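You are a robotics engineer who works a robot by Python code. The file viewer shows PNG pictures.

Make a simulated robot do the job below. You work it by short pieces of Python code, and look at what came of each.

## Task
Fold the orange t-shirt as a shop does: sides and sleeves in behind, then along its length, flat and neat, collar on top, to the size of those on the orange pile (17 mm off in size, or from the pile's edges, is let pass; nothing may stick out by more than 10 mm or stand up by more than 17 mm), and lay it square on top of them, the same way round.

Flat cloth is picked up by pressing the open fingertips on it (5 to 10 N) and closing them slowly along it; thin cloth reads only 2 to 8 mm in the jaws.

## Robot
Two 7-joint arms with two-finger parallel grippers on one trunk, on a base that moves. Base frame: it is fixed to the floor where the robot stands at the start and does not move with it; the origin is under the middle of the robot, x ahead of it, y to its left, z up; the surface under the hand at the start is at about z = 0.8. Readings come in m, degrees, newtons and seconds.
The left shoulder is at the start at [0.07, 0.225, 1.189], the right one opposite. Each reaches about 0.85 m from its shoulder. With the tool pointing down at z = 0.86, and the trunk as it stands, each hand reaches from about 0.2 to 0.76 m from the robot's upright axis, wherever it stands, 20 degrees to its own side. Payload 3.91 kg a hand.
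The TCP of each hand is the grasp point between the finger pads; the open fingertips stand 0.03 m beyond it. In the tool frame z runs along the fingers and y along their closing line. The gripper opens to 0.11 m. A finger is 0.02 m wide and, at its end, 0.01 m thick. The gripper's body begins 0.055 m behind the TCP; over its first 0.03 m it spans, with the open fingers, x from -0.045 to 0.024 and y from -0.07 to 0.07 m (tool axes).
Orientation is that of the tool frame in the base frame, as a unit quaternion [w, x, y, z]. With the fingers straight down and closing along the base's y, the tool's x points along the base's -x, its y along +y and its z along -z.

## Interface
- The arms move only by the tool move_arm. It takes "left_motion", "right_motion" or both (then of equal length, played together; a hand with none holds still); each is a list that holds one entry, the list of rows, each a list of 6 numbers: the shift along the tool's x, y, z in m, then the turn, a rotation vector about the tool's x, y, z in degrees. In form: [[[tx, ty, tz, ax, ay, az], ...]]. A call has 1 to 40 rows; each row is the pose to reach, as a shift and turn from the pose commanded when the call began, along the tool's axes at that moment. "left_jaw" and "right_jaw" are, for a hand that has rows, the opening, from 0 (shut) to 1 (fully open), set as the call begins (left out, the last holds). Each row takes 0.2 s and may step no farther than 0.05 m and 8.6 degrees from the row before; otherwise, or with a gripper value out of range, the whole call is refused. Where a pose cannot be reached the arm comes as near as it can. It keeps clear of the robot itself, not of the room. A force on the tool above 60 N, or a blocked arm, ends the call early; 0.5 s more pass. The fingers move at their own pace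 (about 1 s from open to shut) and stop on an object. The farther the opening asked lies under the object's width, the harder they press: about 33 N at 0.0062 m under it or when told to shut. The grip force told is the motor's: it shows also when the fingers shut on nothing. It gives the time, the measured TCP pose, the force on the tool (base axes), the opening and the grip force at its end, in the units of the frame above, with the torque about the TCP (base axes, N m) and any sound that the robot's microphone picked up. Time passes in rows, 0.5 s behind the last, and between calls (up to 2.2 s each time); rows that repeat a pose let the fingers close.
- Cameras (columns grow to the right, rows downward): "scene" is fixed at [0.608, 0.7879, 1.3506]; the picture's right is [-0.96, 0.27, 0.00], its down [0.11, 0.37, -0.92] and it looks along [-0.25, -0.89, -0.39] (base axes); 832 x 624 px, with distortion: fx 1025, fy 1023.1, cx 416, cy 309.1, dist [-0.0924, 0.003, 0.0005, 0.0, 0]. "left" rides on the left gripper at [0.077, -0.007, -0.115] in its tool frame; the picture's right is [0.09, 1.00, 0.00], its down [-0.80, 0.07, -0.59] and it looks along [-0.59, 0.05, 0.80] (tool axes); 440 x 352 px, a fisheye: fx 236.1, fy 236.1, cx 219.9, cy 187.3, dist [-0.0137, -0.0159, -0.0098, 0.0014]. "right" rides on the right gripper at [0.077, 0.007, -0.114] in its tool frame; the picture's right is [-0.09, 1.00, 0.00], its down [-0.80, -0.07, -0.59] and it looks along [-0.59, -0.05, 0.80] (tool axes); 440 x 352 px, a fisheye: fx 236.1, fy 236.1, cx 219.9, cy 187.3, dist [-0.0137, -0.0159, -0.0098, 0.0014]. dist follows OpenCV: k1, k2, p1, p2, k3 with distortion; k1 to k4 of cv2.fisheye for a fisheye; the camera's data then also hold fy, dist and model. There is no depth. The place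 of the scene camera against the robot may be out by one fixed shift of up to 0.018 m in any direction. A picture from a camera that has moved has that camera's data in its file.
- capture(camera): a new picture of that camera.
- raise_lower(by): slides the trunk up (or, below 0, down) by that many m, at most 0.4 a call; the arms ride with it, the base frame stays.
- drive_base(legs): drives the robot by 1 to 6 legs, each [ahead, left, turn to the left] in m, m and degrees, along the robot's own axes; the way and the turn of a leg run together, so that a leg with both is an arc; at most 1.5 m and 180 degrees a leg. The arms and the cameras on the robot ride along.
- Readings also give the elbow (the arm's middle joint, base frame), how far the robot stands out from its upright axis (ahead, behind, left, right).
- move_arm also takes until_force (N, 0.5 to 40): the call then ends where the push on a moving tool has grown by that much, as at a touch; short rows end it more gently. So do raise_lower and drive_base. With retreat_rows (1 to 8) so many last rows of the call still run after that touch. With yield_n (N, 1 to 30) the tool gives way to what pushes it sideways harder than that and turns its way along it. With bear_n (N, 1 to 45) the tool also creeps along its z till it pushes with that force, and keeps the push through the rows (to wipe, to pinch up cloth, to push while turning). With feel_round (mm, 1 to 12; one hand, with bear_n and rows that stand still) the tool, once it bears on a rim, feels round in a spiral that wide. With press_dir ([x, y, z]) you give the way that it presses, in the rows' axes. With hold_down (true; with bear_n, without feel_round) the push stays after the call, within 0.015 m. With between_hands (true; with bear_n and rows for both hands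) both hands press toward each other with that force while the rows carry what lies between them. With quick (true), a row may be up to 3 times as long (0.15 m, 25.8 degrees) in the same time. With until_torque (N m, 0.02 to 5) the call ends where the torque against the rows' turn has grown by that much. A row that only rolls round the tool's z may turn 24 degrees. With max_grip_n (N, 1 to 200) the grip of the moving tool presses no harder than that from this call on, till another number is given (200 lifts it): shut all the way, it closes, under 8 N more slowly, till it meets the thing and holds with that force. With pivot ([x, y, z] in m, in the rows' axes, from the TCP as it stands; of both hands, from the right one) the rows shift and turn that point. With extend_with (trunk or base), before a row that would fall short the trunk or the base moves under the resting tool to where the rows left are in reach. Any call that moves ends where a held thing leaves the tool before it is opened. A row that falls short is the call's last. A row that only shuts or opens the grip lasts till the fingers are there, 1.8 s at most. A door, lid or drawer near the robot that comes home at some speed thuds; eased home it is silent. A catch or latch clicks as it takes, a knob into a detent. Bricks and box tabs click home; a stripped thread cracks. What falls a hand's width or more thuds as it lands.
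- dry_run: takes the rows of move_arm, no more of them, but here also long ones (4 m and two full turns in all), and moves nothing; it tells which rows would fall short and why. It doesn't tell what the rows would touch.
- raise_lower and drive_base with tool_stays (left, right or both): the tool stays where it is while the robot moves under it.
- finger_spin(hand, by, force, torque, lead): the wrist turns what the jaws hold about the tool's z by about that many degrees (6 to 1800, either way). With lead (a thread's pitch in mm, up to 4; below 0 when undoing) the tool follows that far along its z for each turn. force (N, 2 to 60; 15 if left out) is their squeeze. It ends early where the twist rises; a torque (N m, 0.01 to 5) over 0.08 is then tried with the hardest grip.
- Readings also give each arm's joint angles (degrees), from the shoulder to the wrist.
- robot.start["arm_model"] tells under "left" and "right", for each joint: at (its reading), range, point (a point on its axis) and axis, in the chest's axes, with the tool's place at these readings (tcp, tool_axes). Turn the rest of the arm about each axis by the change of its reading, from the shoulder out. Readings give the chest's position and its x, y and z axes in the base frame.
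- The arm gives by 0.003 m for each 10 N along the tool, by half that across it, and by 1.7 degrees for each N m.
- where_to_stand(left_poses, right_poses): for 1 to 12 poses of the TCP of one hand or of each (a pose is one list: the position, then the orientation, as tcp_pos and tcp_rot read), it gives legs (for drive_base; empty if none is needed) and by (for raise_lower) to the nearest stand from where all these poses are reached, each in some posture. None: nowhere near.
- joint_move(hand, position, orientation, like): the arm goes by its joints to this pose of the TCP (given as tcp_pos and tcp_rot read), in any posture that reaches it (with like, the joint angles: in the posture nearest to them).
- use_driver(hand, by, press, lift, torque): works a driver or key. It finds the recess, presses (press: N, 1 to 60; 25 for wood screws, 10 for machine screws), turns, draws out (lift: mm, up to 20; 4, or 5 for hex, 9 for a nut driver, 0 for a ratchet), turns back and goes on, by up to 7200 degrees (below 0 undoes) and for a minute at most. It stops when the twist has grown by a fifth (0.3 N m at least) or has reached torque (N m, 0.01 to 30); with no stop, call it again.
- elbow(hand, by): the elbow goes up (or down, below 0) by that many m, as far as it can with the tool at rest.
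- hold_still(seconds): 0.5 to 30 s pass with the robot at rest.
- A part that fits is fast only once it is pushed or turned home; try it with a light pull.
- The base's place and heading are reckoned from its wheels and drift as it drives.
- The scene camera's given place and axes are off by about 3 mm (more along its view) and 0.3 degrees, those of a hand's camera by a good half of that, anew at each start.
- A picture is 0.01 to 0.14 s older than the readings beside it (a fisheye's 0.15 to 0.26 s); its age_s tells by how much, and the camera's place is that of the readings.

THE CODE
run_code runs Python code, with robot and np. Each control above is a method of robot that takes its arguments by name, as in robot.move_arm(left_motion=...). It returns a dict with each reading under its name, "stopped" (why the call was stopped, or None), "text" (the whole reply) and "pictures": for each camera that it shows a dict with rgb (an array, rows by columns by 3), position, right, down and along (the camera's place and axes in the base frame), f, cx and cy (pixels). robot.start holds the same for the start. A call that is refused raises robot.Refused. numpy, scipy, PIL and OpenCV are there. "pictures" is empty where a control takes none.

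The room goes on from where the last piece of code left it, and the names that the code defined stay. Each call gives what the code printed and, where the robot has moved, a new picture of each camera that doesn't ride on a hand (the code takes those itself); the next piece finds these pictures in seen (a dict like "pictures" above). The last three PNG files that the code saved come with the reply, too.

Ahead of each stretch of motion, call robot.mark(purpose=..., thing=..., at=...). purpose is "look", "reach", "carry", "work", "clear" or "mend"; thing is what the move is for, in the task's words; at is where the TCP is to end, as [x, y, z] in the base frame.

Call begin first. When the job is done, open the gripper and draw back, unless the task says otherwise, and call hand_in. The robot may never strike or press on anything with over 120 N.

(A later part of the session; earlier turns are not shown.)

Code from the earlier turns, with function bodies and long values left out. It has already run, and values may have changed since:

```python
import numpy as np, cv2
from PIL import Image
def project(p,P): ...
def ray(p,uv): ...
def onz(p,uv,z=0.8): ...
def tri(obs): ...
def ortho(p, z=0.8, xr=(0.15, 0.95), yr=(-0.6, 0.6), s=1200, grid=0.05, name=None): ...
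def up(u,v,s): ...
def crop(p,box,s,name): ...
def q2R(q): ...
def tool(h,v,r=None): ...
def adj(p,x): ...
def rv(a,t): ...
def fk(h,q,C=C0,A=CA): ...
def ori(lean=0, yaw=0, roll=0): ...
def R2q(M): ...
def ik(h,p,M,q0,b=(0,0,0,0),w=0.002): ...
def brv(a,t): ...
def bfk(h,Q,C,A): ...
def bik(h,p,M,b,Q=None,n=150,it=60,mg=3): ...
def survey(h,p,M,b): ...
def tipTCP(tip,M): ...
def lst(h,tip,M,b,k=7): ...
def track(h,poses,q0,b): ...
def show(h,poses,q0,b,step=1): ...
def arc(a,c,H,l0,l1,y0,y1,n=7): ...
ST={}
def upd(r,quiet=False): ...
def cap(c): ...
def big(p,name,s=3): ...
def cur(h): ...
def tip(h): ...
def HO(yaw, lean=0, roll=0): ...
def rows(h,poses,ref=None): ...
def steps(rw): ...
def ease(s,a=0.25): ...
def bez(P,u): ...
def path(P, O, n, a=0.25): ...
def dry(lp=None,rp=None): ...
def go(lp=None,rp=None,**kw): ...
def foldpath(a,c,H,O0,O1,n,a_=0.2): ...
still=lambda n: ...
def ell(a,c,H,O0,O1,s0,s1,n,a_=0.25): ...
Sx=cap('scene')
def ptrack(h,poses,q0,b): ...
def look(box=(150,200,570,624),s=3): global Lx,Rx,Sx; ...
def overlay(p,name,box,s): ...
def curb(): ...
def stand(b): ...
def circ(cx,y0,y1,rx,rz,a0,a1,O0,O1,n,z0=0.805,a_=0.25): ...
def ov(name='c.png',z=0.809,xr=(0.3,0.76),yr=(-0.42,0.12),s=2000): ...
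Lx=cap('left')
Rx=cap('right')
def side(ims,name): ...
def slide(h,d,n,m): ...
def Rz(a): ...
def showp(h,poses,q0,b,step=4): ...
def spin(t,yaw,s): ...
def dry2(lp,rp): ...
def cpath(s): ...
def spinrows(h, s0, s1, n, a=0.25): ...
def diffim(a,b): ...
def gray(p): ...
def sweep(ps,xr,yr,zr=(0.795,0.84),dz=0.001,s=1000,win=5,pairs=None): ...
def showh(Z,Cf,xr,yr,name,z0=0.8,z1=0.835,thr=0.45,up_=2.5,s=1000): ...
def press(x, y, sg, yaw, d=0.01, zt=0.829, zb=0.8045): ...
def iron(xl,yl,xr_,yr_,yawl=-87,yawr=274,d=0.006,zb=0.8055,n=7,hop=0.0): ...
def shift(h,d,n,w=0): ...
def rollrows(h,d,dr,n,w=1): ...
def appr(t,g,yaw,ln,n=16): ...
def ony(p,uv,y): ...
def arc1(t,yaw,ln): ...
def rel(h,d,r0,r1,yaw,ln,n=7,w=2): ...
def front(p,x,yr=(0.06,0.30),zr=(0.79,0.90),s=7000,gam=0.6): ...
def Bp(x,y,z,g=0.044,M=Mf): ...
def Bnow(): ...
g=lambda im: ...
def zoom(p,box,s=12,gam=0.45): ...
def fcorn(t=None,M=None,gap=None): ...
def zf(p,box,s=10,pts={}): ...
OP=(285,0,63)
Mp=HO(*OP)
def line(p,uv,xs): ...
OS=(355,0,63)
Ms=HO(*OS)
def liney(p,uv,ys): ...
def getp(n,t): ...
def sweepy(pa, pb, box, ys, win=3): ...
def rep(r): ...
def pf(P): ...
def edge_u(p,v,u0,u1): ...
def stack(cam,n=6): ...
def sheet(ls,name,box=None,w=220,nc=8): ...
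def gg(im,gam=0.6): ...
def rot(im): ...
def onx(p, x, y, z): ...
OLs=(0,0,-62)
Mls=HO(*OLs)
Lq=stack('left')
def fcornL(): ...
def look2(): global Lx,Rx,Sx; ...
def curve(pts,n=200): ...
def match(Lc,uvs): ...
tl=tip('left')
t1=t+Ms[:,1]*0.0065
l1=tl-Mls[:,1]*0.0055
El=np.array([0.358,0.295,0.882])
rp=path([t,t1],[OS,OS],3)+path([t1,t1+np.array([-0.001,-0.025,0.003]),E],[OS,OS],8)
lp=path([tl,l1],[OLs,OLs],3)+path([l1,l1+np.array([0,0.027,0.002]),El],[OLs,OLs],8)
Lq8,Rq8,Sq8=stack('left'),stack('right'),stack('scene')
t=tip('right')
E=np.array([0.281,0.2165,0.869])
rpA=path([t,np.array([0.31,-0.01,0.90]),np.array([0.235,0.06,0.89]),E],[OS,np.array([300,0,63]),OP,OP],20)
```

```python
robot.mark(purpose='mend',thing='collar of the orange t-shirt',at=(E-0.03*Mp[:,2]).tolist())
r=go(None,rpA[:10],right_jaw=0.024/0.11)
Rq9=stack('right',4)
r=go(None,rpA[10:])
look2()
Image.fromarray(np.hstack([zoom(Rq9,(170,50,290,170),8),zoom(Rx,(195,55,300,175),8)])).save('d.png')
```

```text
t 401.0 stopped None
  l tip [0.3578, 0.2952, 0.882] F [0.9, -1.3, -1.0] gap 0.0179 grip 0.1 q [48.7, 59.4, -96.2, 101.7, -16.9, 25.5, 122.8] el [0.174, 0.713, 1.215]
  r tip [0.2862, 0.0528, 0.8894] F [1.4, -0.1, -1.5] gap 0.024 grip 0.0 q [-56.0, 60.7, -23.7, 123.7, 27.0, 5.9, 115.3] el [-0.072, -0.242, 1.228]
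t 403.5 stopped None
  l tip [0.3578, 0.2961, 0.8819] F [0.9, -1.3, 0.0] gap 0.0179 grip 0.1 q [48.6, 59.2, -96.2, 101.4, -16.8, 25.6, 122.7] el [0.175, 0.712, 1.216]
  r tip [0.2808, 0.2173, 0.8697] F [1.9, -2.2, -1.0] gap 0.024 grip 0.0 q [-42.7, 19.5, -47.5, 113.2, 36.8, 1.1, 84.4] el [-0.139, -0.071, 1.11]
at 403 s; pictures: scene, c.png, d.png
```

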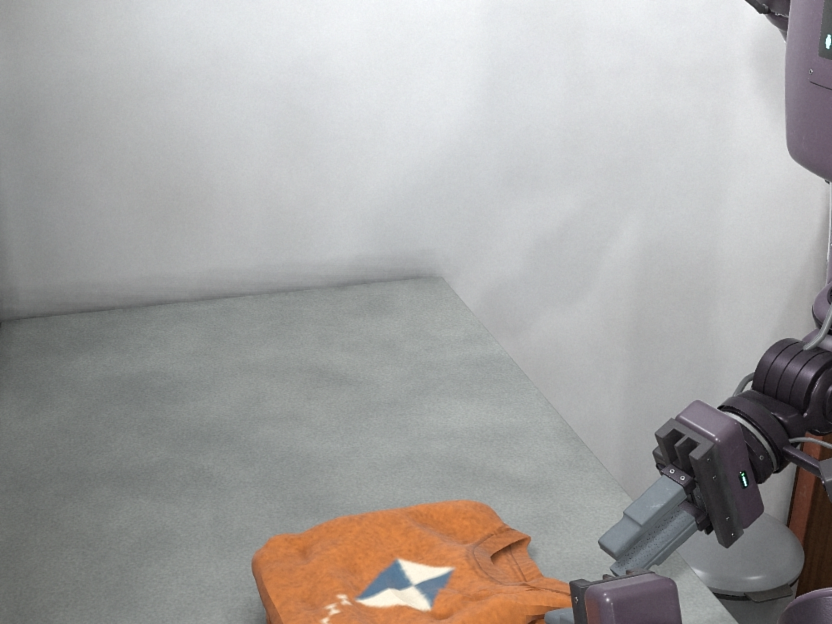

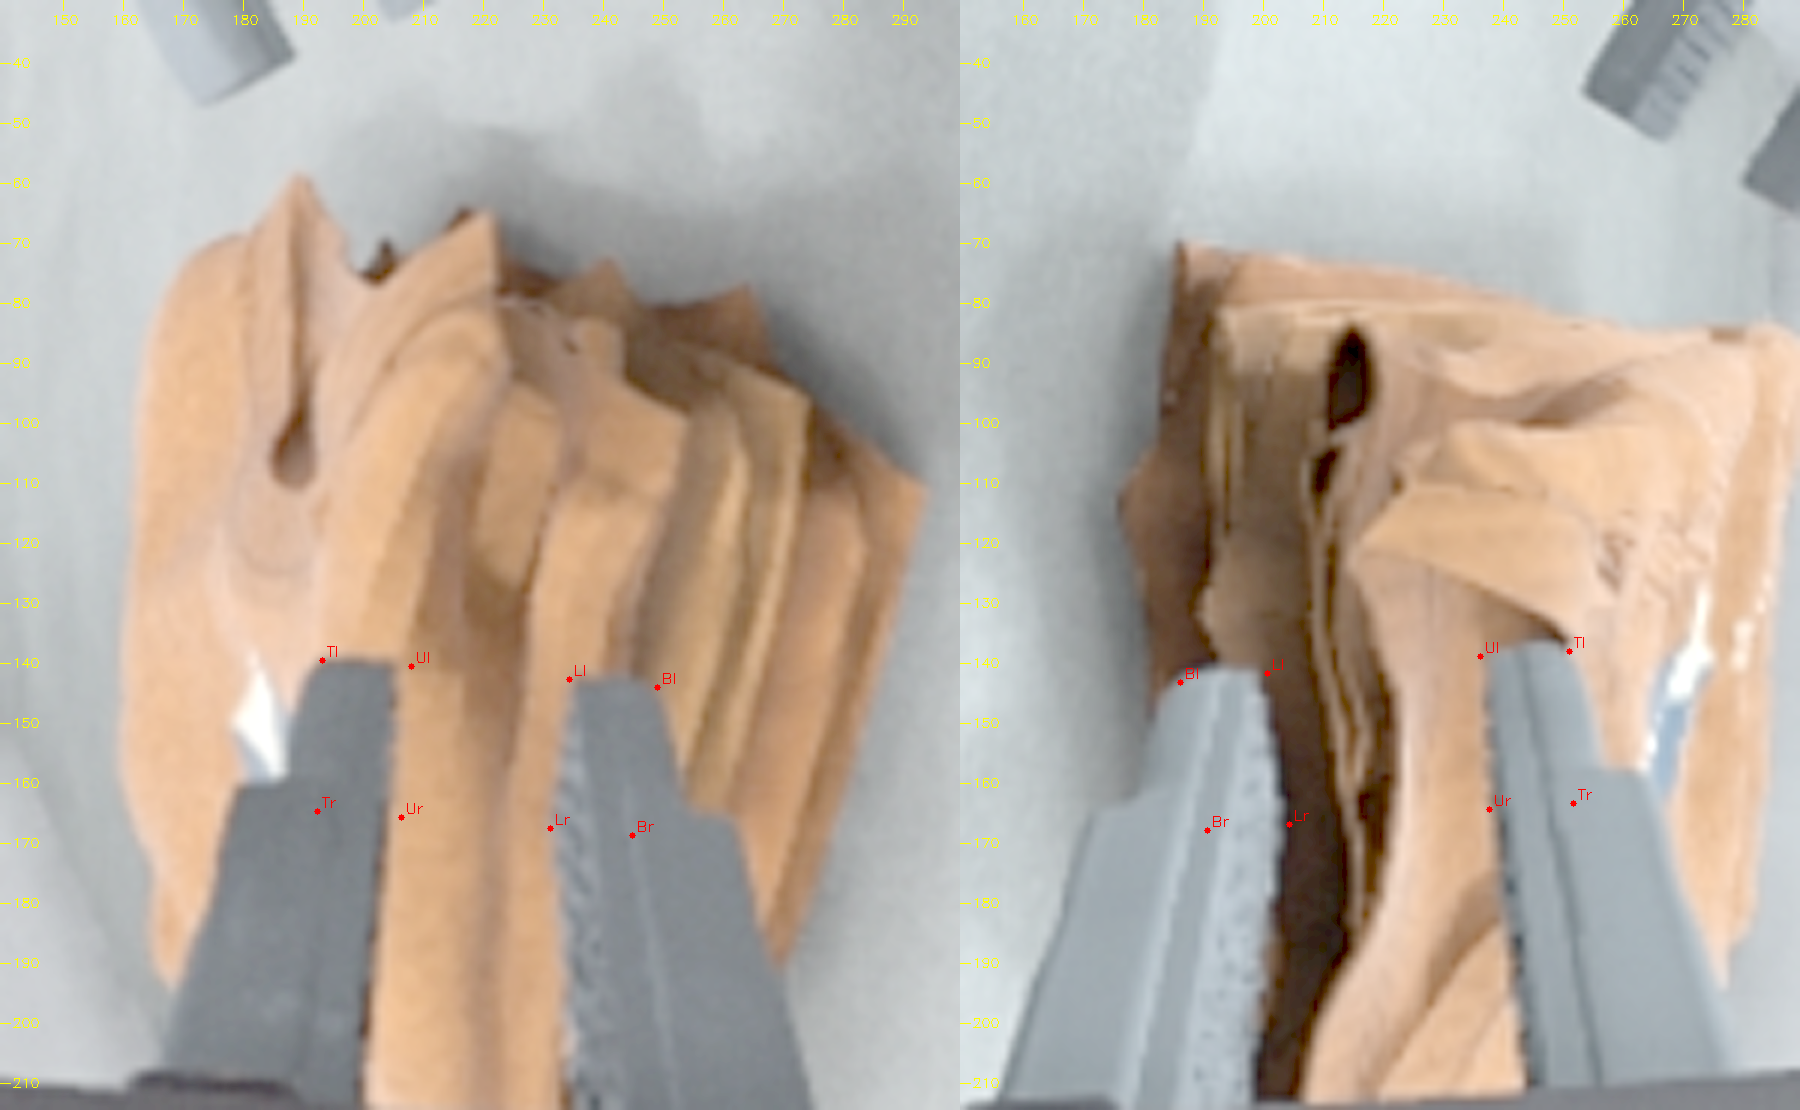

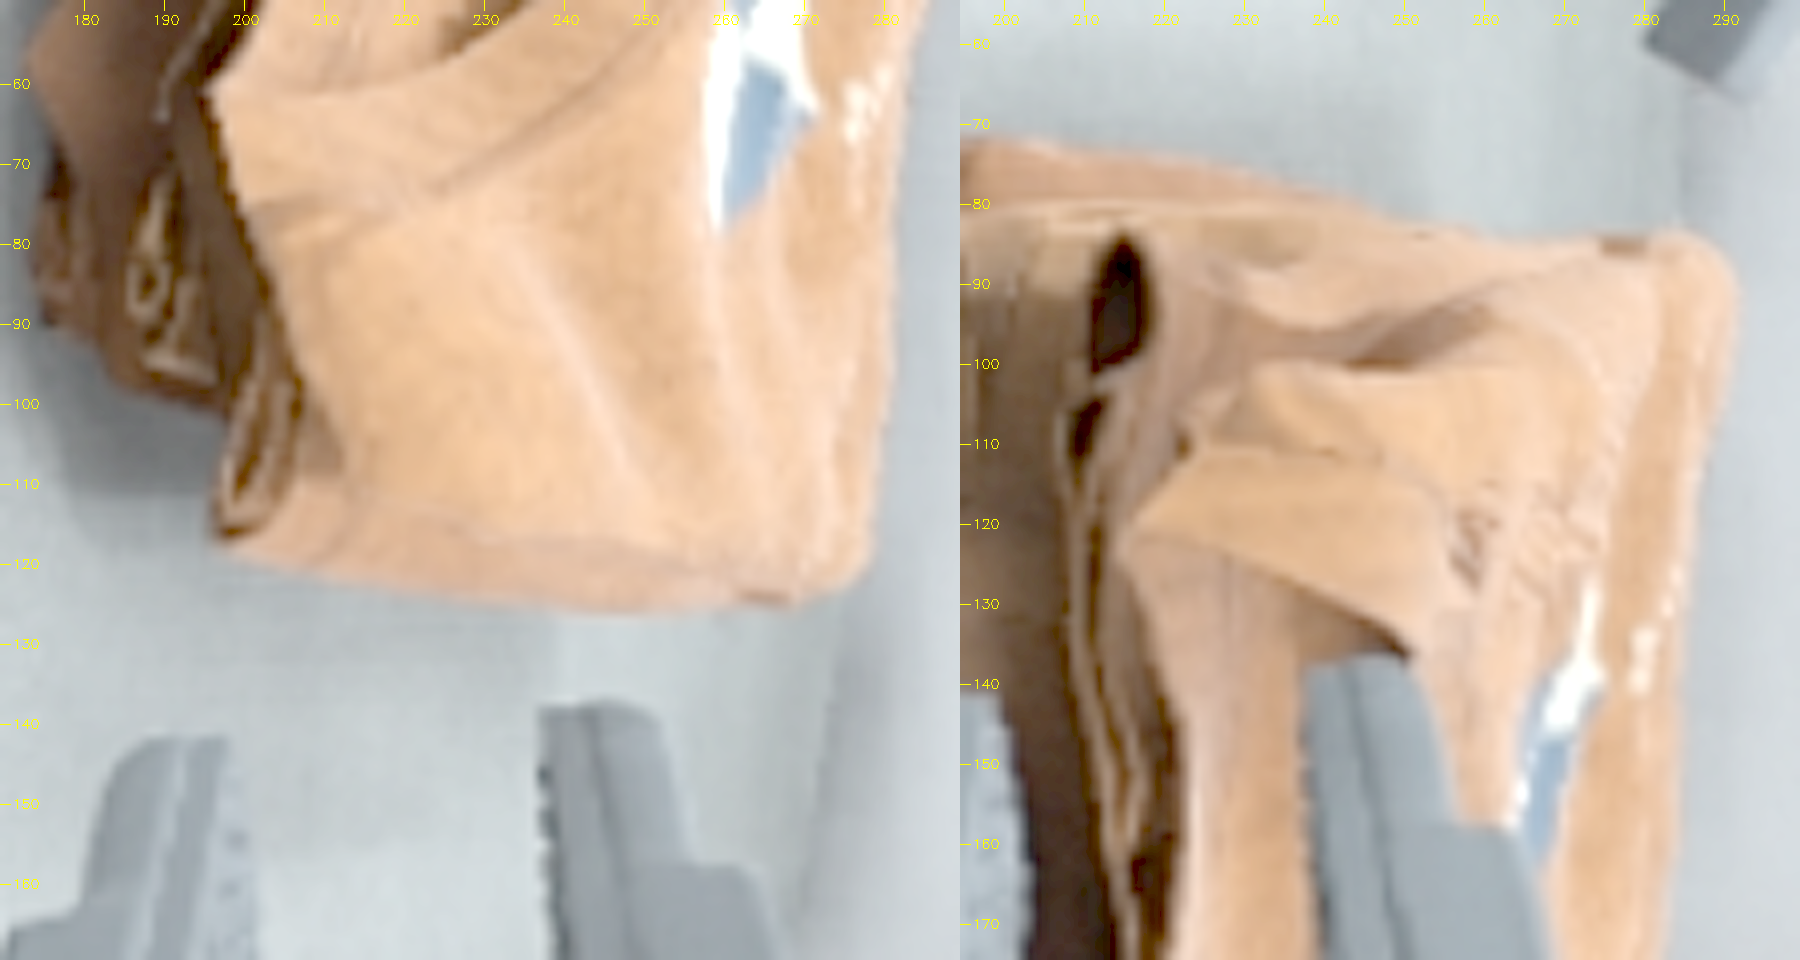

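```python
Lr0,Rr0=Lx,Rx
print('R hem corner',tri([(Rq8,(172,106)),(Rq9,(196.5,117.5))]))
print('R top corner',tri([(Rq8,(200,93)),(Rq9,(213,110))]))
print('R collar',tri([(Rq8,(210.7,48.5)),(Rq9,(195.3,61))]))
print('L hem tip',tri([(Lx,(254.5,99)),(Rx,(214.5,83))]))
print('L collar',tri([(Lx,(220.5,65)),(Rx,(214,122.5))]))
for n,a,c in [('corner',(224,92),(223,107)),('corner b',(224,92),(231,100)),('lobe',(232.5,98),(222.5,106)),('lobe b',(232.5,98),(231,100)),('ridge',(213,108),(240,101))]:
    print(n,tri([(Lx,a),(Rx,c)]))
for uv in [(213,121),(230,122),(243,123),(255,124)]: print('lower right silh',line(Rq9,uv,[0.37,0.40,0.44,0.48]))
for uv in [(225,115),(235,117),(245,118.5)]: print('top right silh',line(Rq9,uv,[0.35,0.37,0.40,0.44]))
Image.fromarray(np.hstack([gg(cv2.resize(Rx['rgb'][75:140,205:285],None,fx=12,fy=12,interpolation=cv2.INTER_CUBIC),1.0),gg(cv2.resize(Lx['rgb'][70:135,195:265],None,fx=12,fy=12,interpolation=cv2.INTER_CUBIC),1.0)])).save('d.png')
```

```text
R hem corner (array([0.35018495, 0.08355488, 0.82406776]), [0.0008, 0.0008])
R top corner (array([0.34114144, 0.09160491, 0.8483862 ]), [0.0, 0.0])
R collar (array([0.31028747, 0.13262894, 0.84025979]), [0.0005, 0.0005])
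L hem tip (array([0.32739583, 0.26790316, 0.83821238]), [0.0002, 0.0002])
L collar (array([0.30403794, 0.23460087, 0.85312936]), [0.0012, 0.0012])
corner (array([0.32626258, 0.24541874, 0.85128859]), [0.0029, 0.0029])
corner b (array([0.32476898, 0.25273037, 0.85742319]), [0.0011, 0.0011])
lobe (array([0.33242039, 0.24671093, 0.84529179]), [0.0005, 0.0005])
lobe b (array([0.3308011 , 0.25359582, 0.85198992]), [0.0016, 0.0016])
ridge (array([0.33846802, 0.25114759, 0.86274771]), [0.0037, 0.0037])
lower right silh [[0.37, 0.0837, 0.8343], [0.4, 0.0869, 0.8178], [0.44, 0.0912, 0.7958], [0.48, 0.0954, 0.7738]]
lower right silh [[0.37, 0.0844, 0.855], [0.4, 0.0877, 0.8412], [0.44, 0.0921, 0.8228], [0.48, 0.0965, 0.8044]]
lower right silh [[0.37, 0.0849, 0.87], [0.4, 0.0882, 0.8581], [0.44, 0.0927, 0.8423], [0.48, 0.0971, 0.8264]]
lower right silh [[0.37, 0.0853, 0.8832], [0.4, 0.0887, 0.8731], [0.44, 0.0932, 0.8595], [0.48, 0.0977, 0.846]]
top right silh [[0.35, 0.0888, 0.8577], [0.37, 0.0916, 0.8479], [0.4, 0.0958, 0.8332], [0.44, 0.1014, 0.8135]]
top right silh [[0.35, 0.0877, 0.8687], [0.37, 0.0904, 0.8599], [0.4, 0.0945, 0.8468], [0.44, 0.0999, 0.8292]]
top right silh [[0.35, 0.0872, 0.8792], [0.37, 0.0899, 0.8715], [0.4, 0.0939, 0.8598], [0.44, 0.0992, 0.8442]]
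at 403 s; pictures: d.png
```

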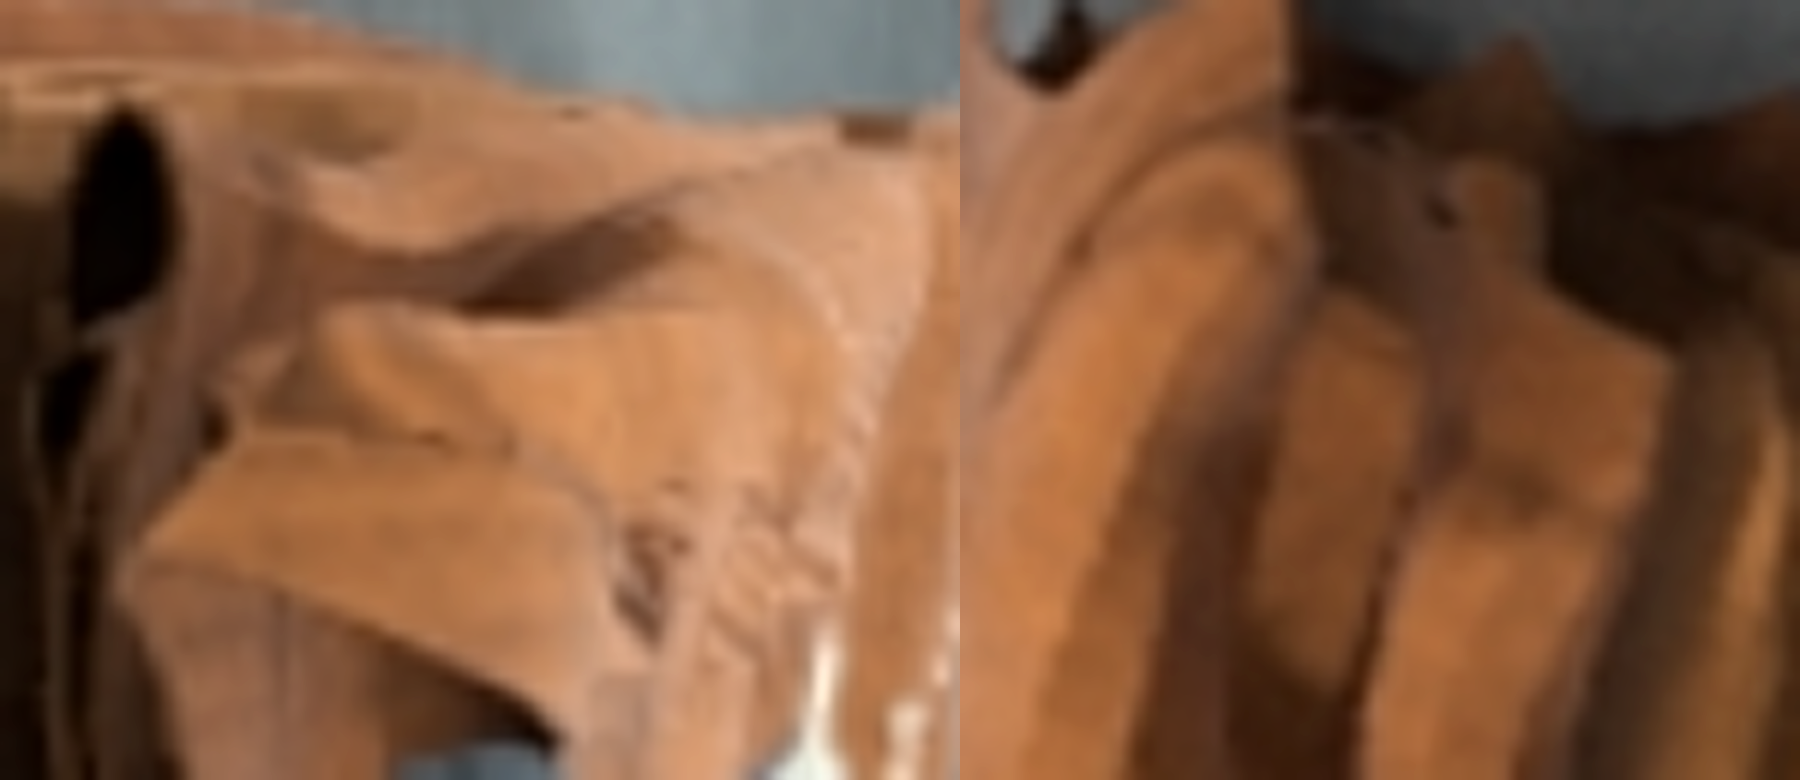

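```python
t=tip('right')
E=np.array([0.321,0.230,0.8603])
robot.mark(purpose='mend',thing='collar of the orange t-shirt',at=(E-0.03*Mp[:,2]).tolist())
r=go(None,path([t,np.array([0.288,0.221,0.858]),np.array([0.30,0.2245,0.8595]),E],[OP,OP],7),right_jaw=0.027/0.11)
look2()
```

```text
t 405.4 stopped None
  l tip [0.3577, 0.2962, 0.8819] F [1.0, -1.3, 0.0] gap 0.0179 grip 0.1 q [48.6, 59.3, -96.2, 101.4, -16.8, 25.5, 122.7] el [0.175, 0.712, 1.216]
  r tip [0.3205, 0.2297, 0.8604] F [-0.9, 0.4, -0.6] gap 0.027 grip 0.1 q [-37.0, 15.2, -45.8, 109.6, 34.2, -3.1, 85.1] el [-0.119, -0.05, 1.088]
at 405 s; pictures: scene, c.png
```

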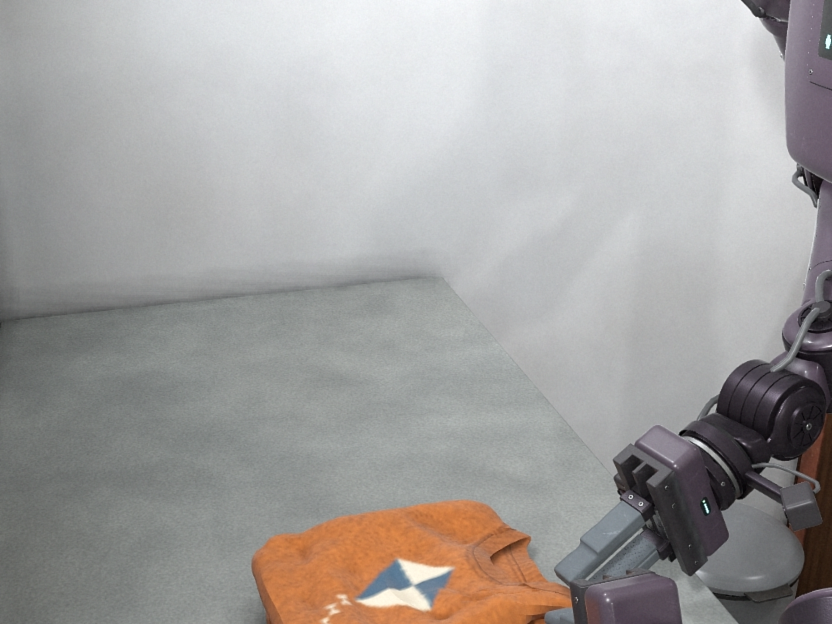

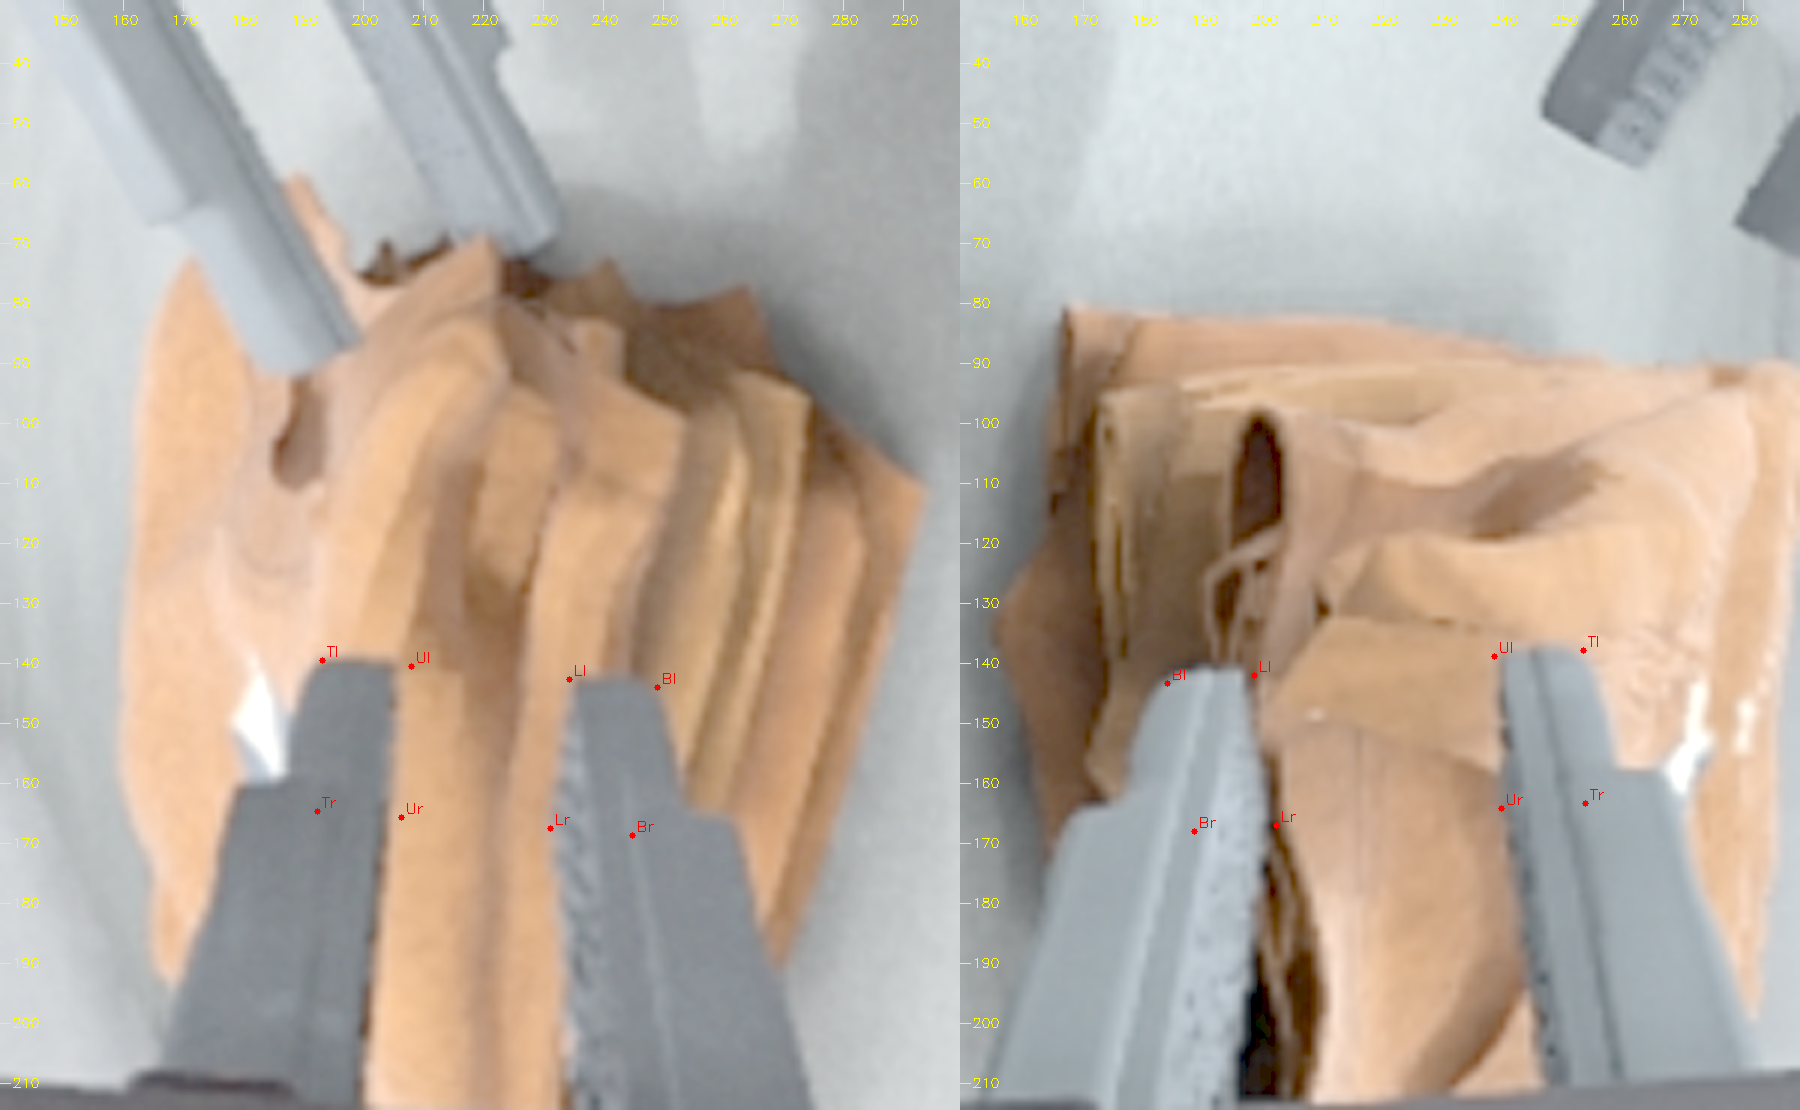

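```python
t=tip('right')
E0=np.array([0.3255,0.231,0.8595])
robot.mark(purpose='mend',thing='collar of the orange t-shirt',at=(E0-0.03*Mp[:,2]).tolist())
r=go(None,path([t,E0],[OP,OP],2)+[(E0,Mp)]*2,right_jaw=0.0)
if ST['right_finger_gap']>0.0008:
    E=np.array([0.3255,0.229,0.887])
    robot.mark(purpose='mend',thing='collar of the orange t-shirt',at=(E-0.03*Mp[:,2]).tolist())
    r=go(None,path([E0,E],[OP,OP],7))
look2()
```

```text
t 406.5 stopped None
  l tip [0.3578, 0.2962, 0.882] F [1.0, -1.3, -0.1] gap 0.0179 grip 0.0 q [48.6, 59.2, -96.2, 101.4, -16.8, 25.5, 122.7] el [0.175, 0.712, 1.216]
  r tip [0.326, 0.2312, 0.8595] F [0.3, 0.6, -1.6] gap 0.0019 grip 19.2 q [-36.2, 14.5, -45.7, 109.1, 34.1, -3.7, 84.5] el [-0.116, -0.046, 1.085]
t 408.6 stopped None
  l tip [0.3577, 0.2962, 0.8818] F [0.9, -1.2, 0.0] gap 0.0179 grip 0.1 q [48.6, 59.3, -96.2, 101.5, -16.8, 25.5, 122.7] el [0.174, 0.712, 1.216]
  r tip [0.3253, 0.2294, 0.8869] F [2.4, -0.5, -2.5] gap 0.0019 grip 32.6 q [-37.7, 16.3, -46.5, 115.0, 35.0, -6.7, 82.3] el [-0.121, -0.055, 1.09]
at 409 s; pictures: scene, c.png
```

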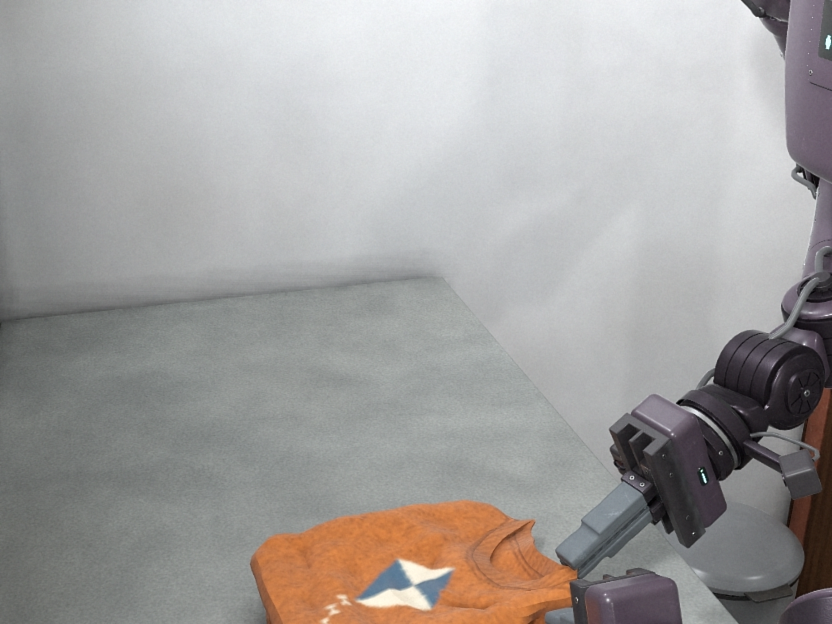

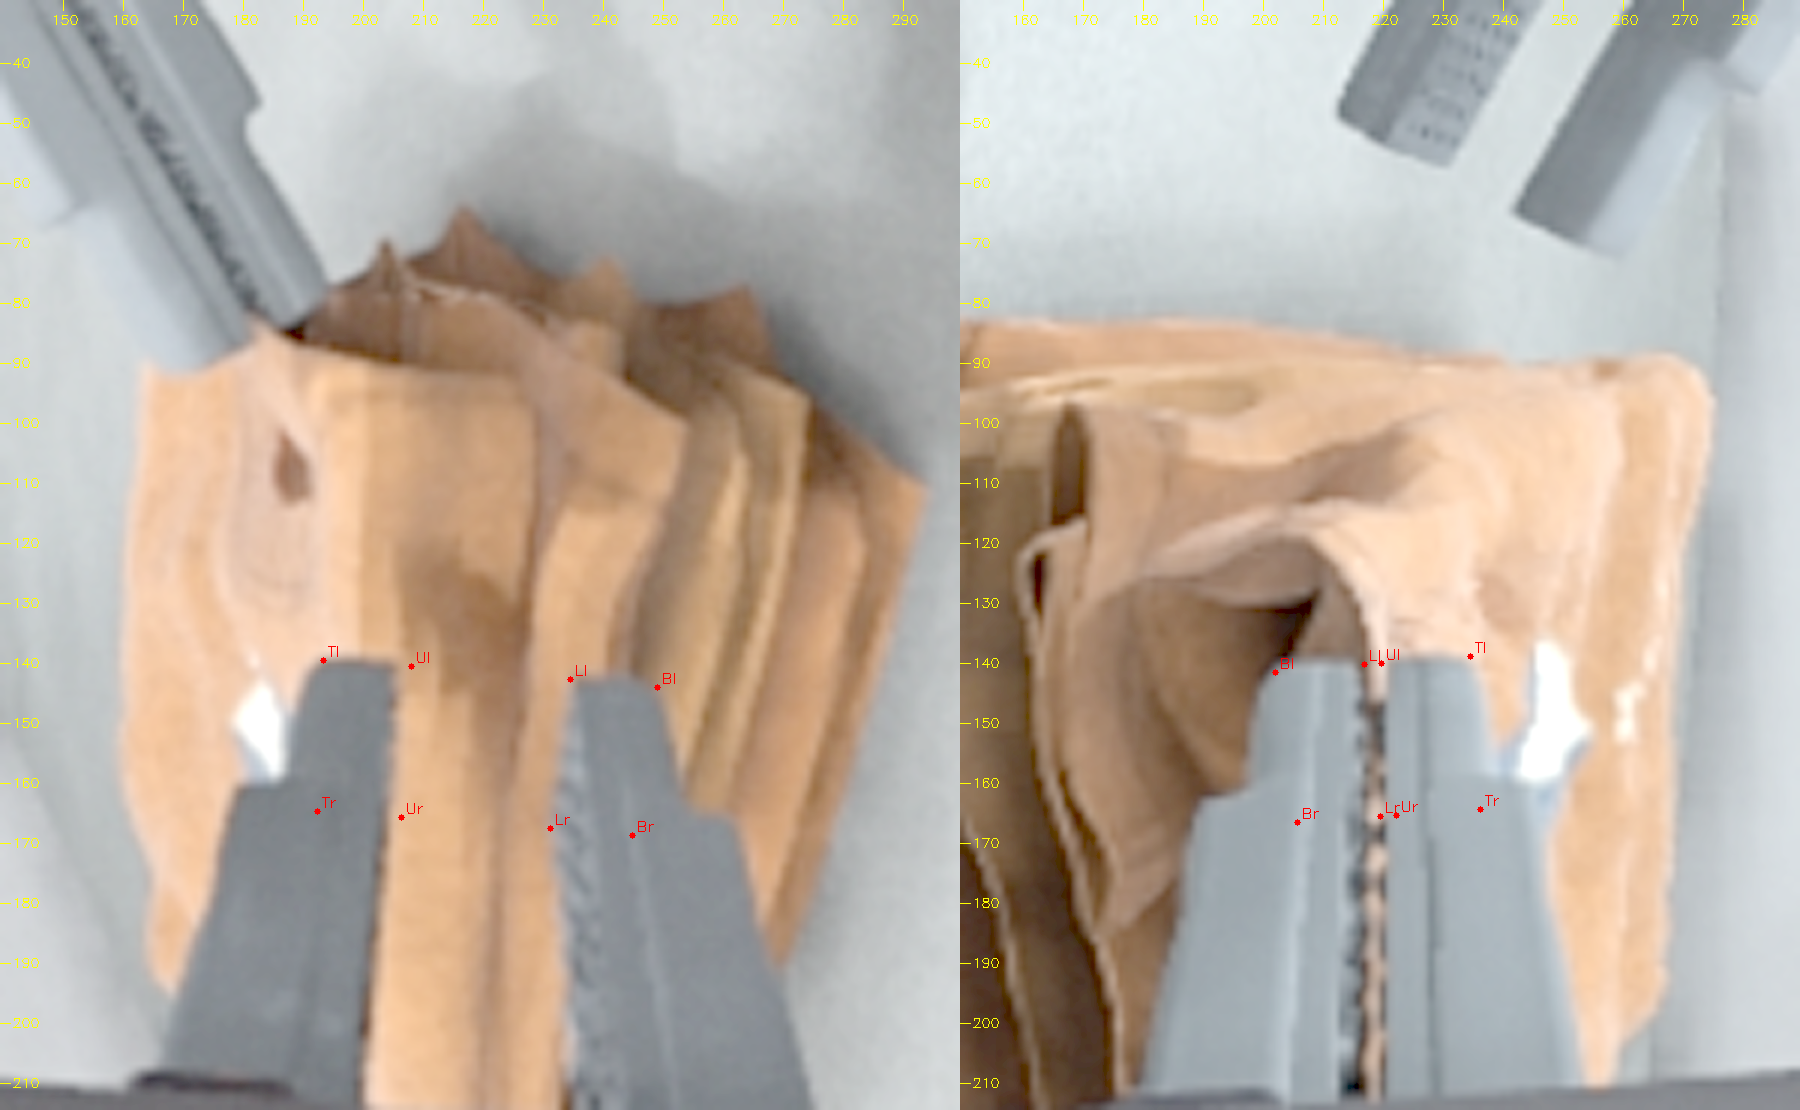

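```python
Lr1,Rr1=Lx,Rx
t=tip('right')
E=np.array([0.324,0.2385,0.866])
robot.mark(purpose='mend',thing='collar of the orange t-shirt',at=(E-0.03*Mp[:,2]).tolist())
r=go(None,path([t,np.array([0.3245,0.2395,0.882]),E],[OP,OP],7))
look2()
```

```text
t 410.4 stopped None
  l tip [0.3578, 0.2961, 0.882] F [0.9, -1.2, 0.0] gap 0.0179 grip 0.1 q [48.6, 59.3, -96.2, 101.5, -16.8, 25.5, 122.7] el [0.174, 0.713, 1.216]
  r tip [0.3242, 0.238, 0.8657] F [0.9, -0.1, -1.5] gap 0.0019 grip 32.9 q [-36.3, 13.9, -46.8, 109.6, 35.2, -3.6, 83.3] el [-0.117, -0.042, 1.084]
at 411 s; pictures: scene, c.png
```

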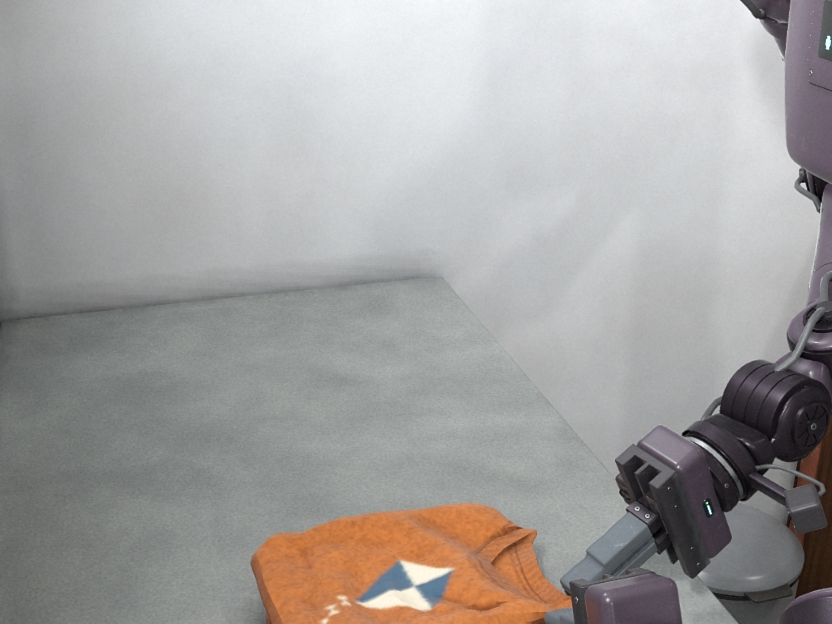

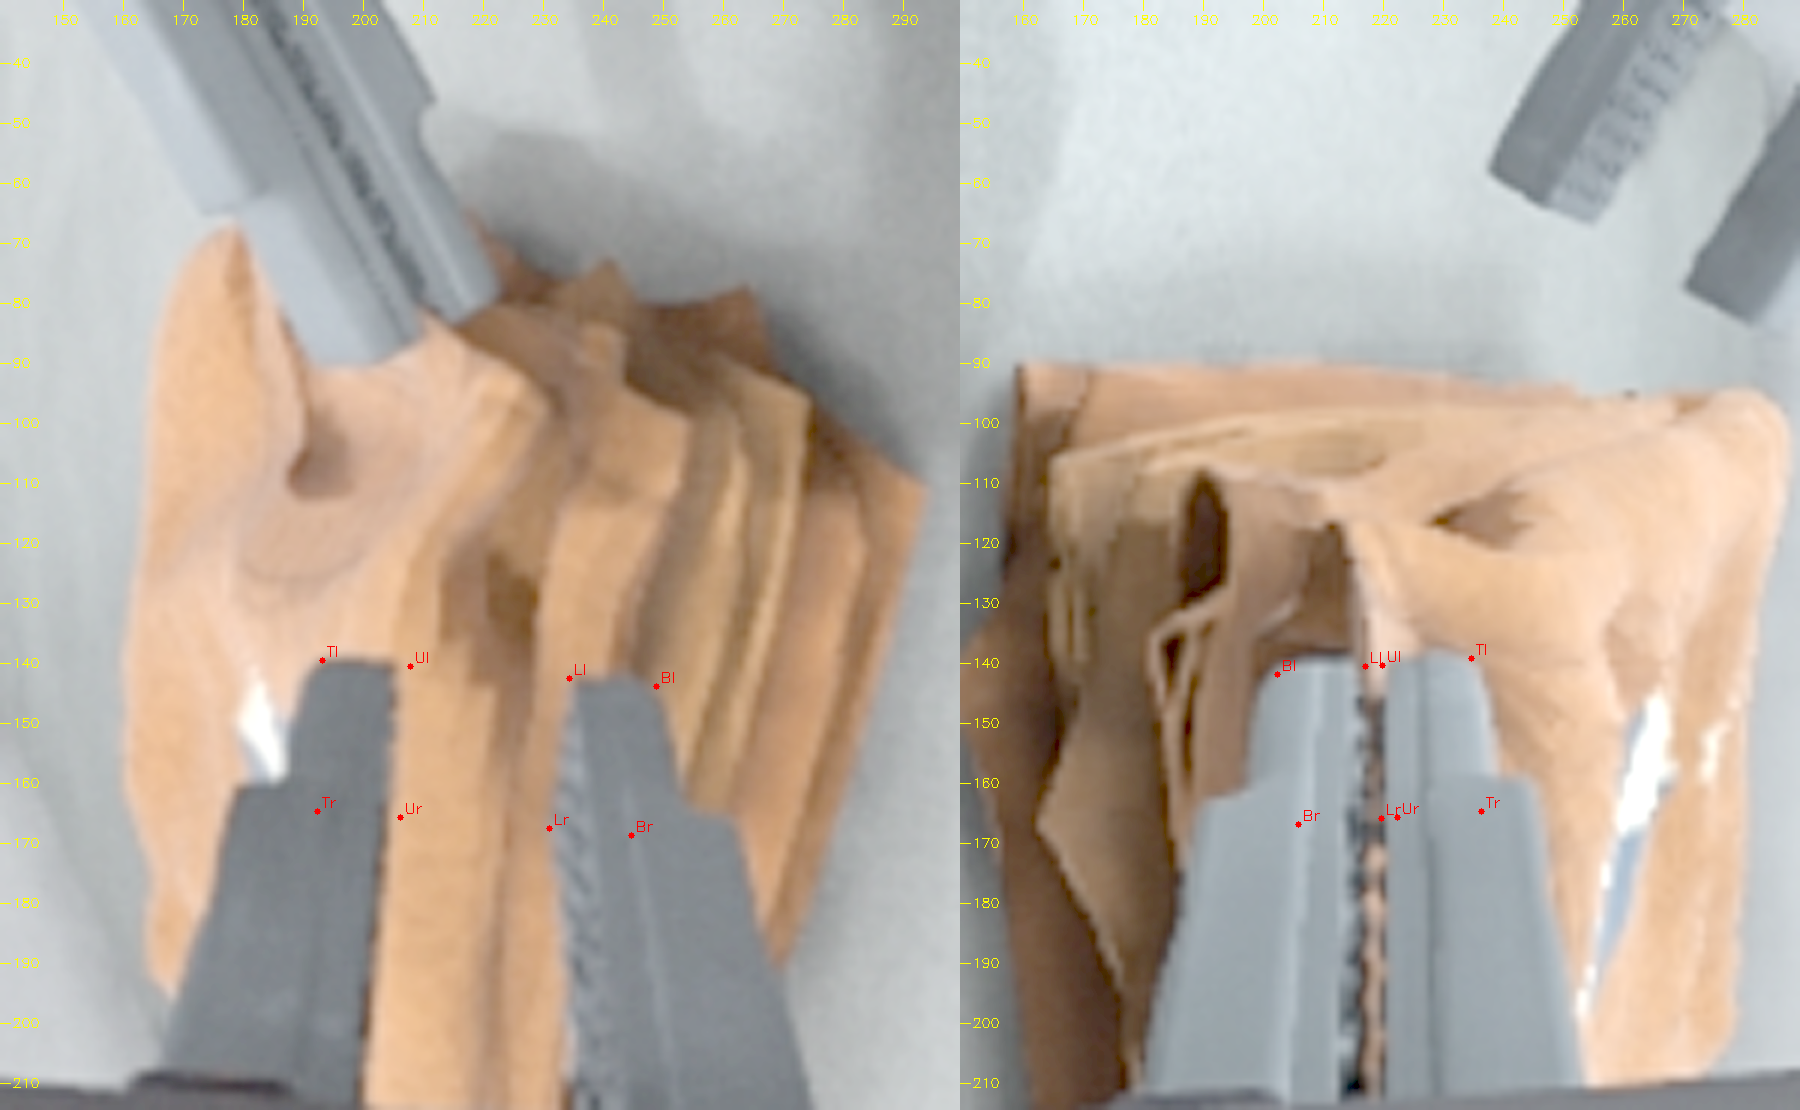

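```python
Lr2,Rr2=Lx,Rx
def up2(p,box,s,gam=0.75): return gg(cv2.resize(p['rgb'][box[1]:box[3],box[0]:box[2]],None,fx=s,fy=s,interpolation=cv2.INTER_CUBIC),gam)
Image.fromarray(np.hstack([zoom(Lx,(180,70,265,190),9),zoom(Rx,(185,80,290,200),9)])).save('d.png')
print('corner',tri([(Lx,(230.5,96)),(Rx,(213,117))]))
Lc=curve([(230,98),(224,106),(217,115),(213,122),(213,135),(218,145),(222,155),(222,175)])
for uv in [(220,117),(228,118),(236,121),(244,121),(252,116)]:
    b=min((tri([(Lx,tuple(a)),(Rx,uv)])+(a,) for a in Lc),key=lambda z:z[1][0]);print(uv,b[0].round(4),b[1][0],b[2].round(1))
```

```text
corner (array([0.32585733, 0.26291688, 0.85844075]), [0.0002, 0.0002])
(220, 117) [0.3316 0.2625 0.8611] 0.0001 [226.4 102.8]
(228, 118) [0.3376 0.2616 0.8646] 0.0 [221.2 109.7]
(236, 121) [0.3451 0.2589 0.8677] 0.0 [215.6 117.5]
(244, 121) [0.3609 0.2575 0.8679] 0.0 [213.  134.2]
(252, 116) [0.4057 0.2581 0.8568] 0.002 [222. 175.]
at 411 s; pictures: d.png
```

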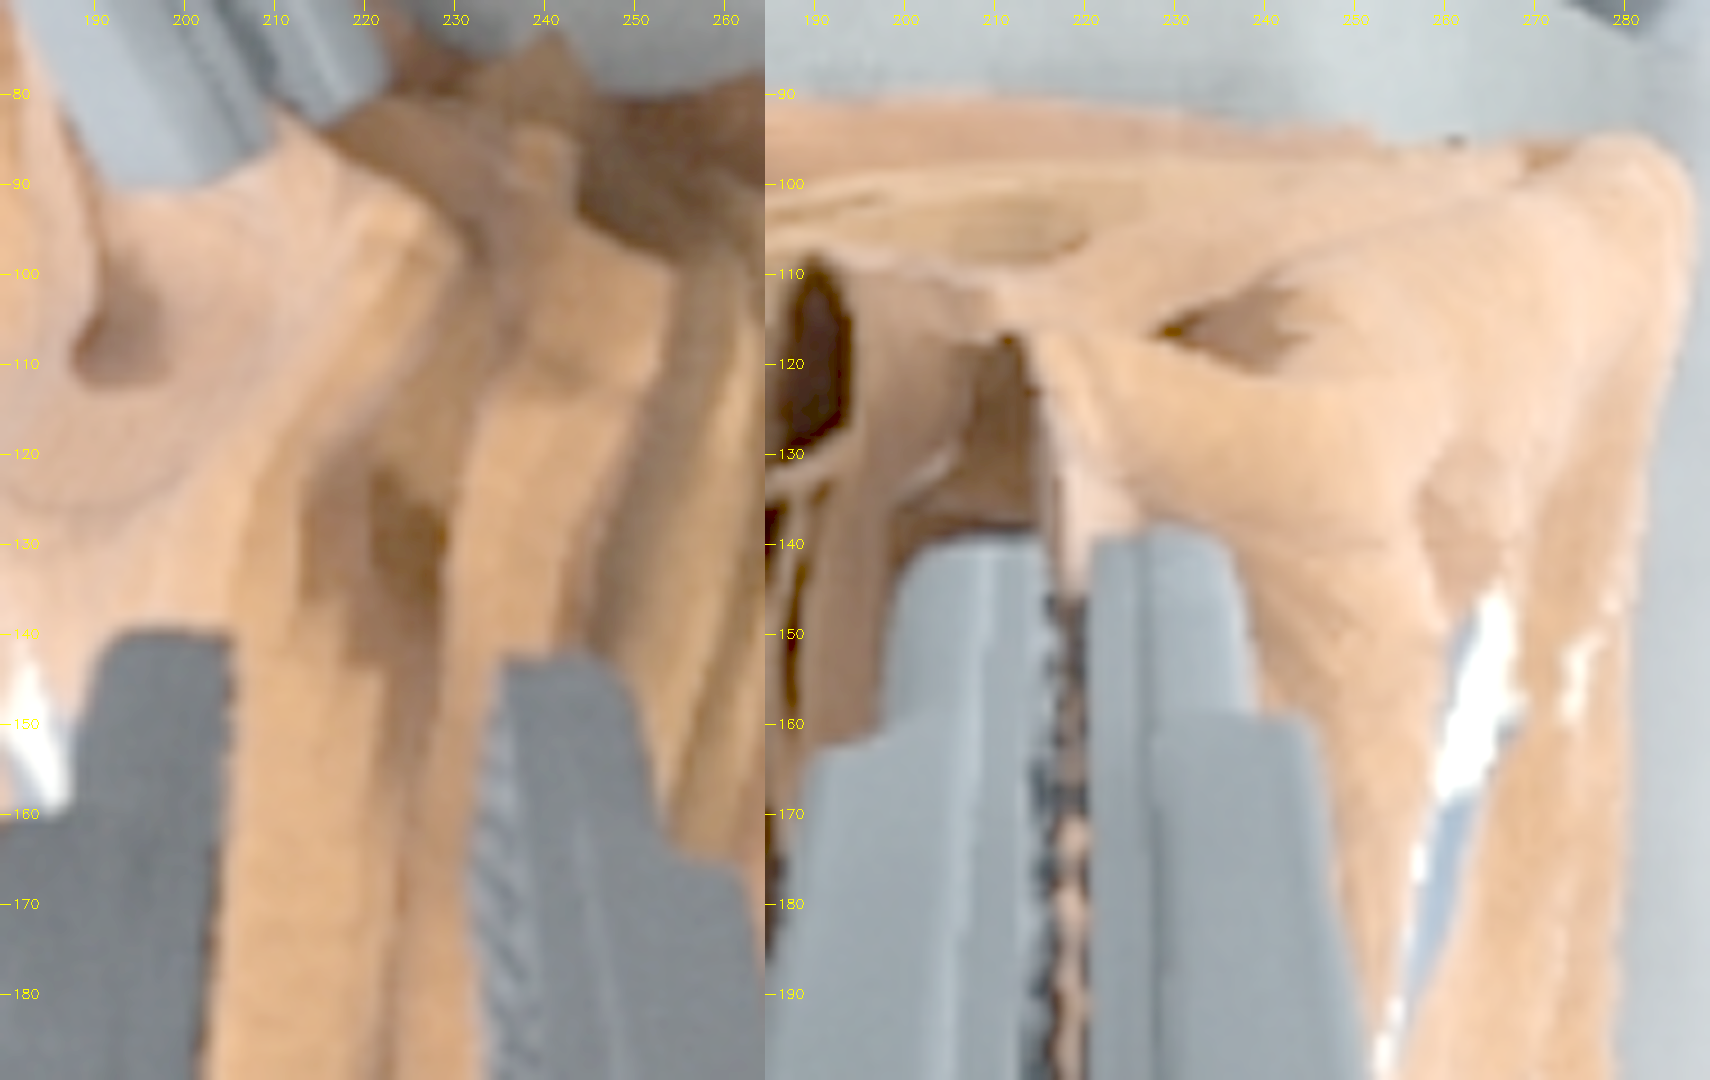

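```python
print(line(Rx,(254,130),[0.36,0.37,0.38,0.39]),line(Rx,(250,125),[0.36,0.37]))
tl=tip('left')
El=np.array([0.359,0.2455,0.8695])
robot.mark(purpose='mend',thing='left fold of the top half of the orange t-shirt',at=(El-0.03*Mls[:,2]).tolist())
r=go(path([tl,np.array([0.359,0.268,0.8735]),El],[OLs,OLs],7),None,left_jaw=0.026/0.11)
look2()
```

```text
[[0.36, 0.2513, 0.8772], [0.37, 0.2496, 0.8738], [0.38, 0.2479, 0.8704], [0.39, 0.2462, 0.8671]] [[0.36, 0.2549, 0.8736], [0.37, 0.2534, 0.87]]
t 412.9 stopped None
  l tip [0.3587, 0.2443, 0.8693] F [1.5, -0.4, -1.1] gap 0.0259 grip 0.1 q [46.7, 51.2, -95.1, 98.7, -16.3, 20.6, 123.7] el [0.195, 0.686, 1.189]
  r tip [0.3241, 0.2379, 0.8658] F [1.0, -0.3, -1.5] gap 0.0019 grip 32.9 q [-36.3, 13.9, -46.8, 109.6, 35.2, -3.7, 83.3] el [-0.117, -0.042, 1.084]
at 413 s; pictures: scene, c.png
```

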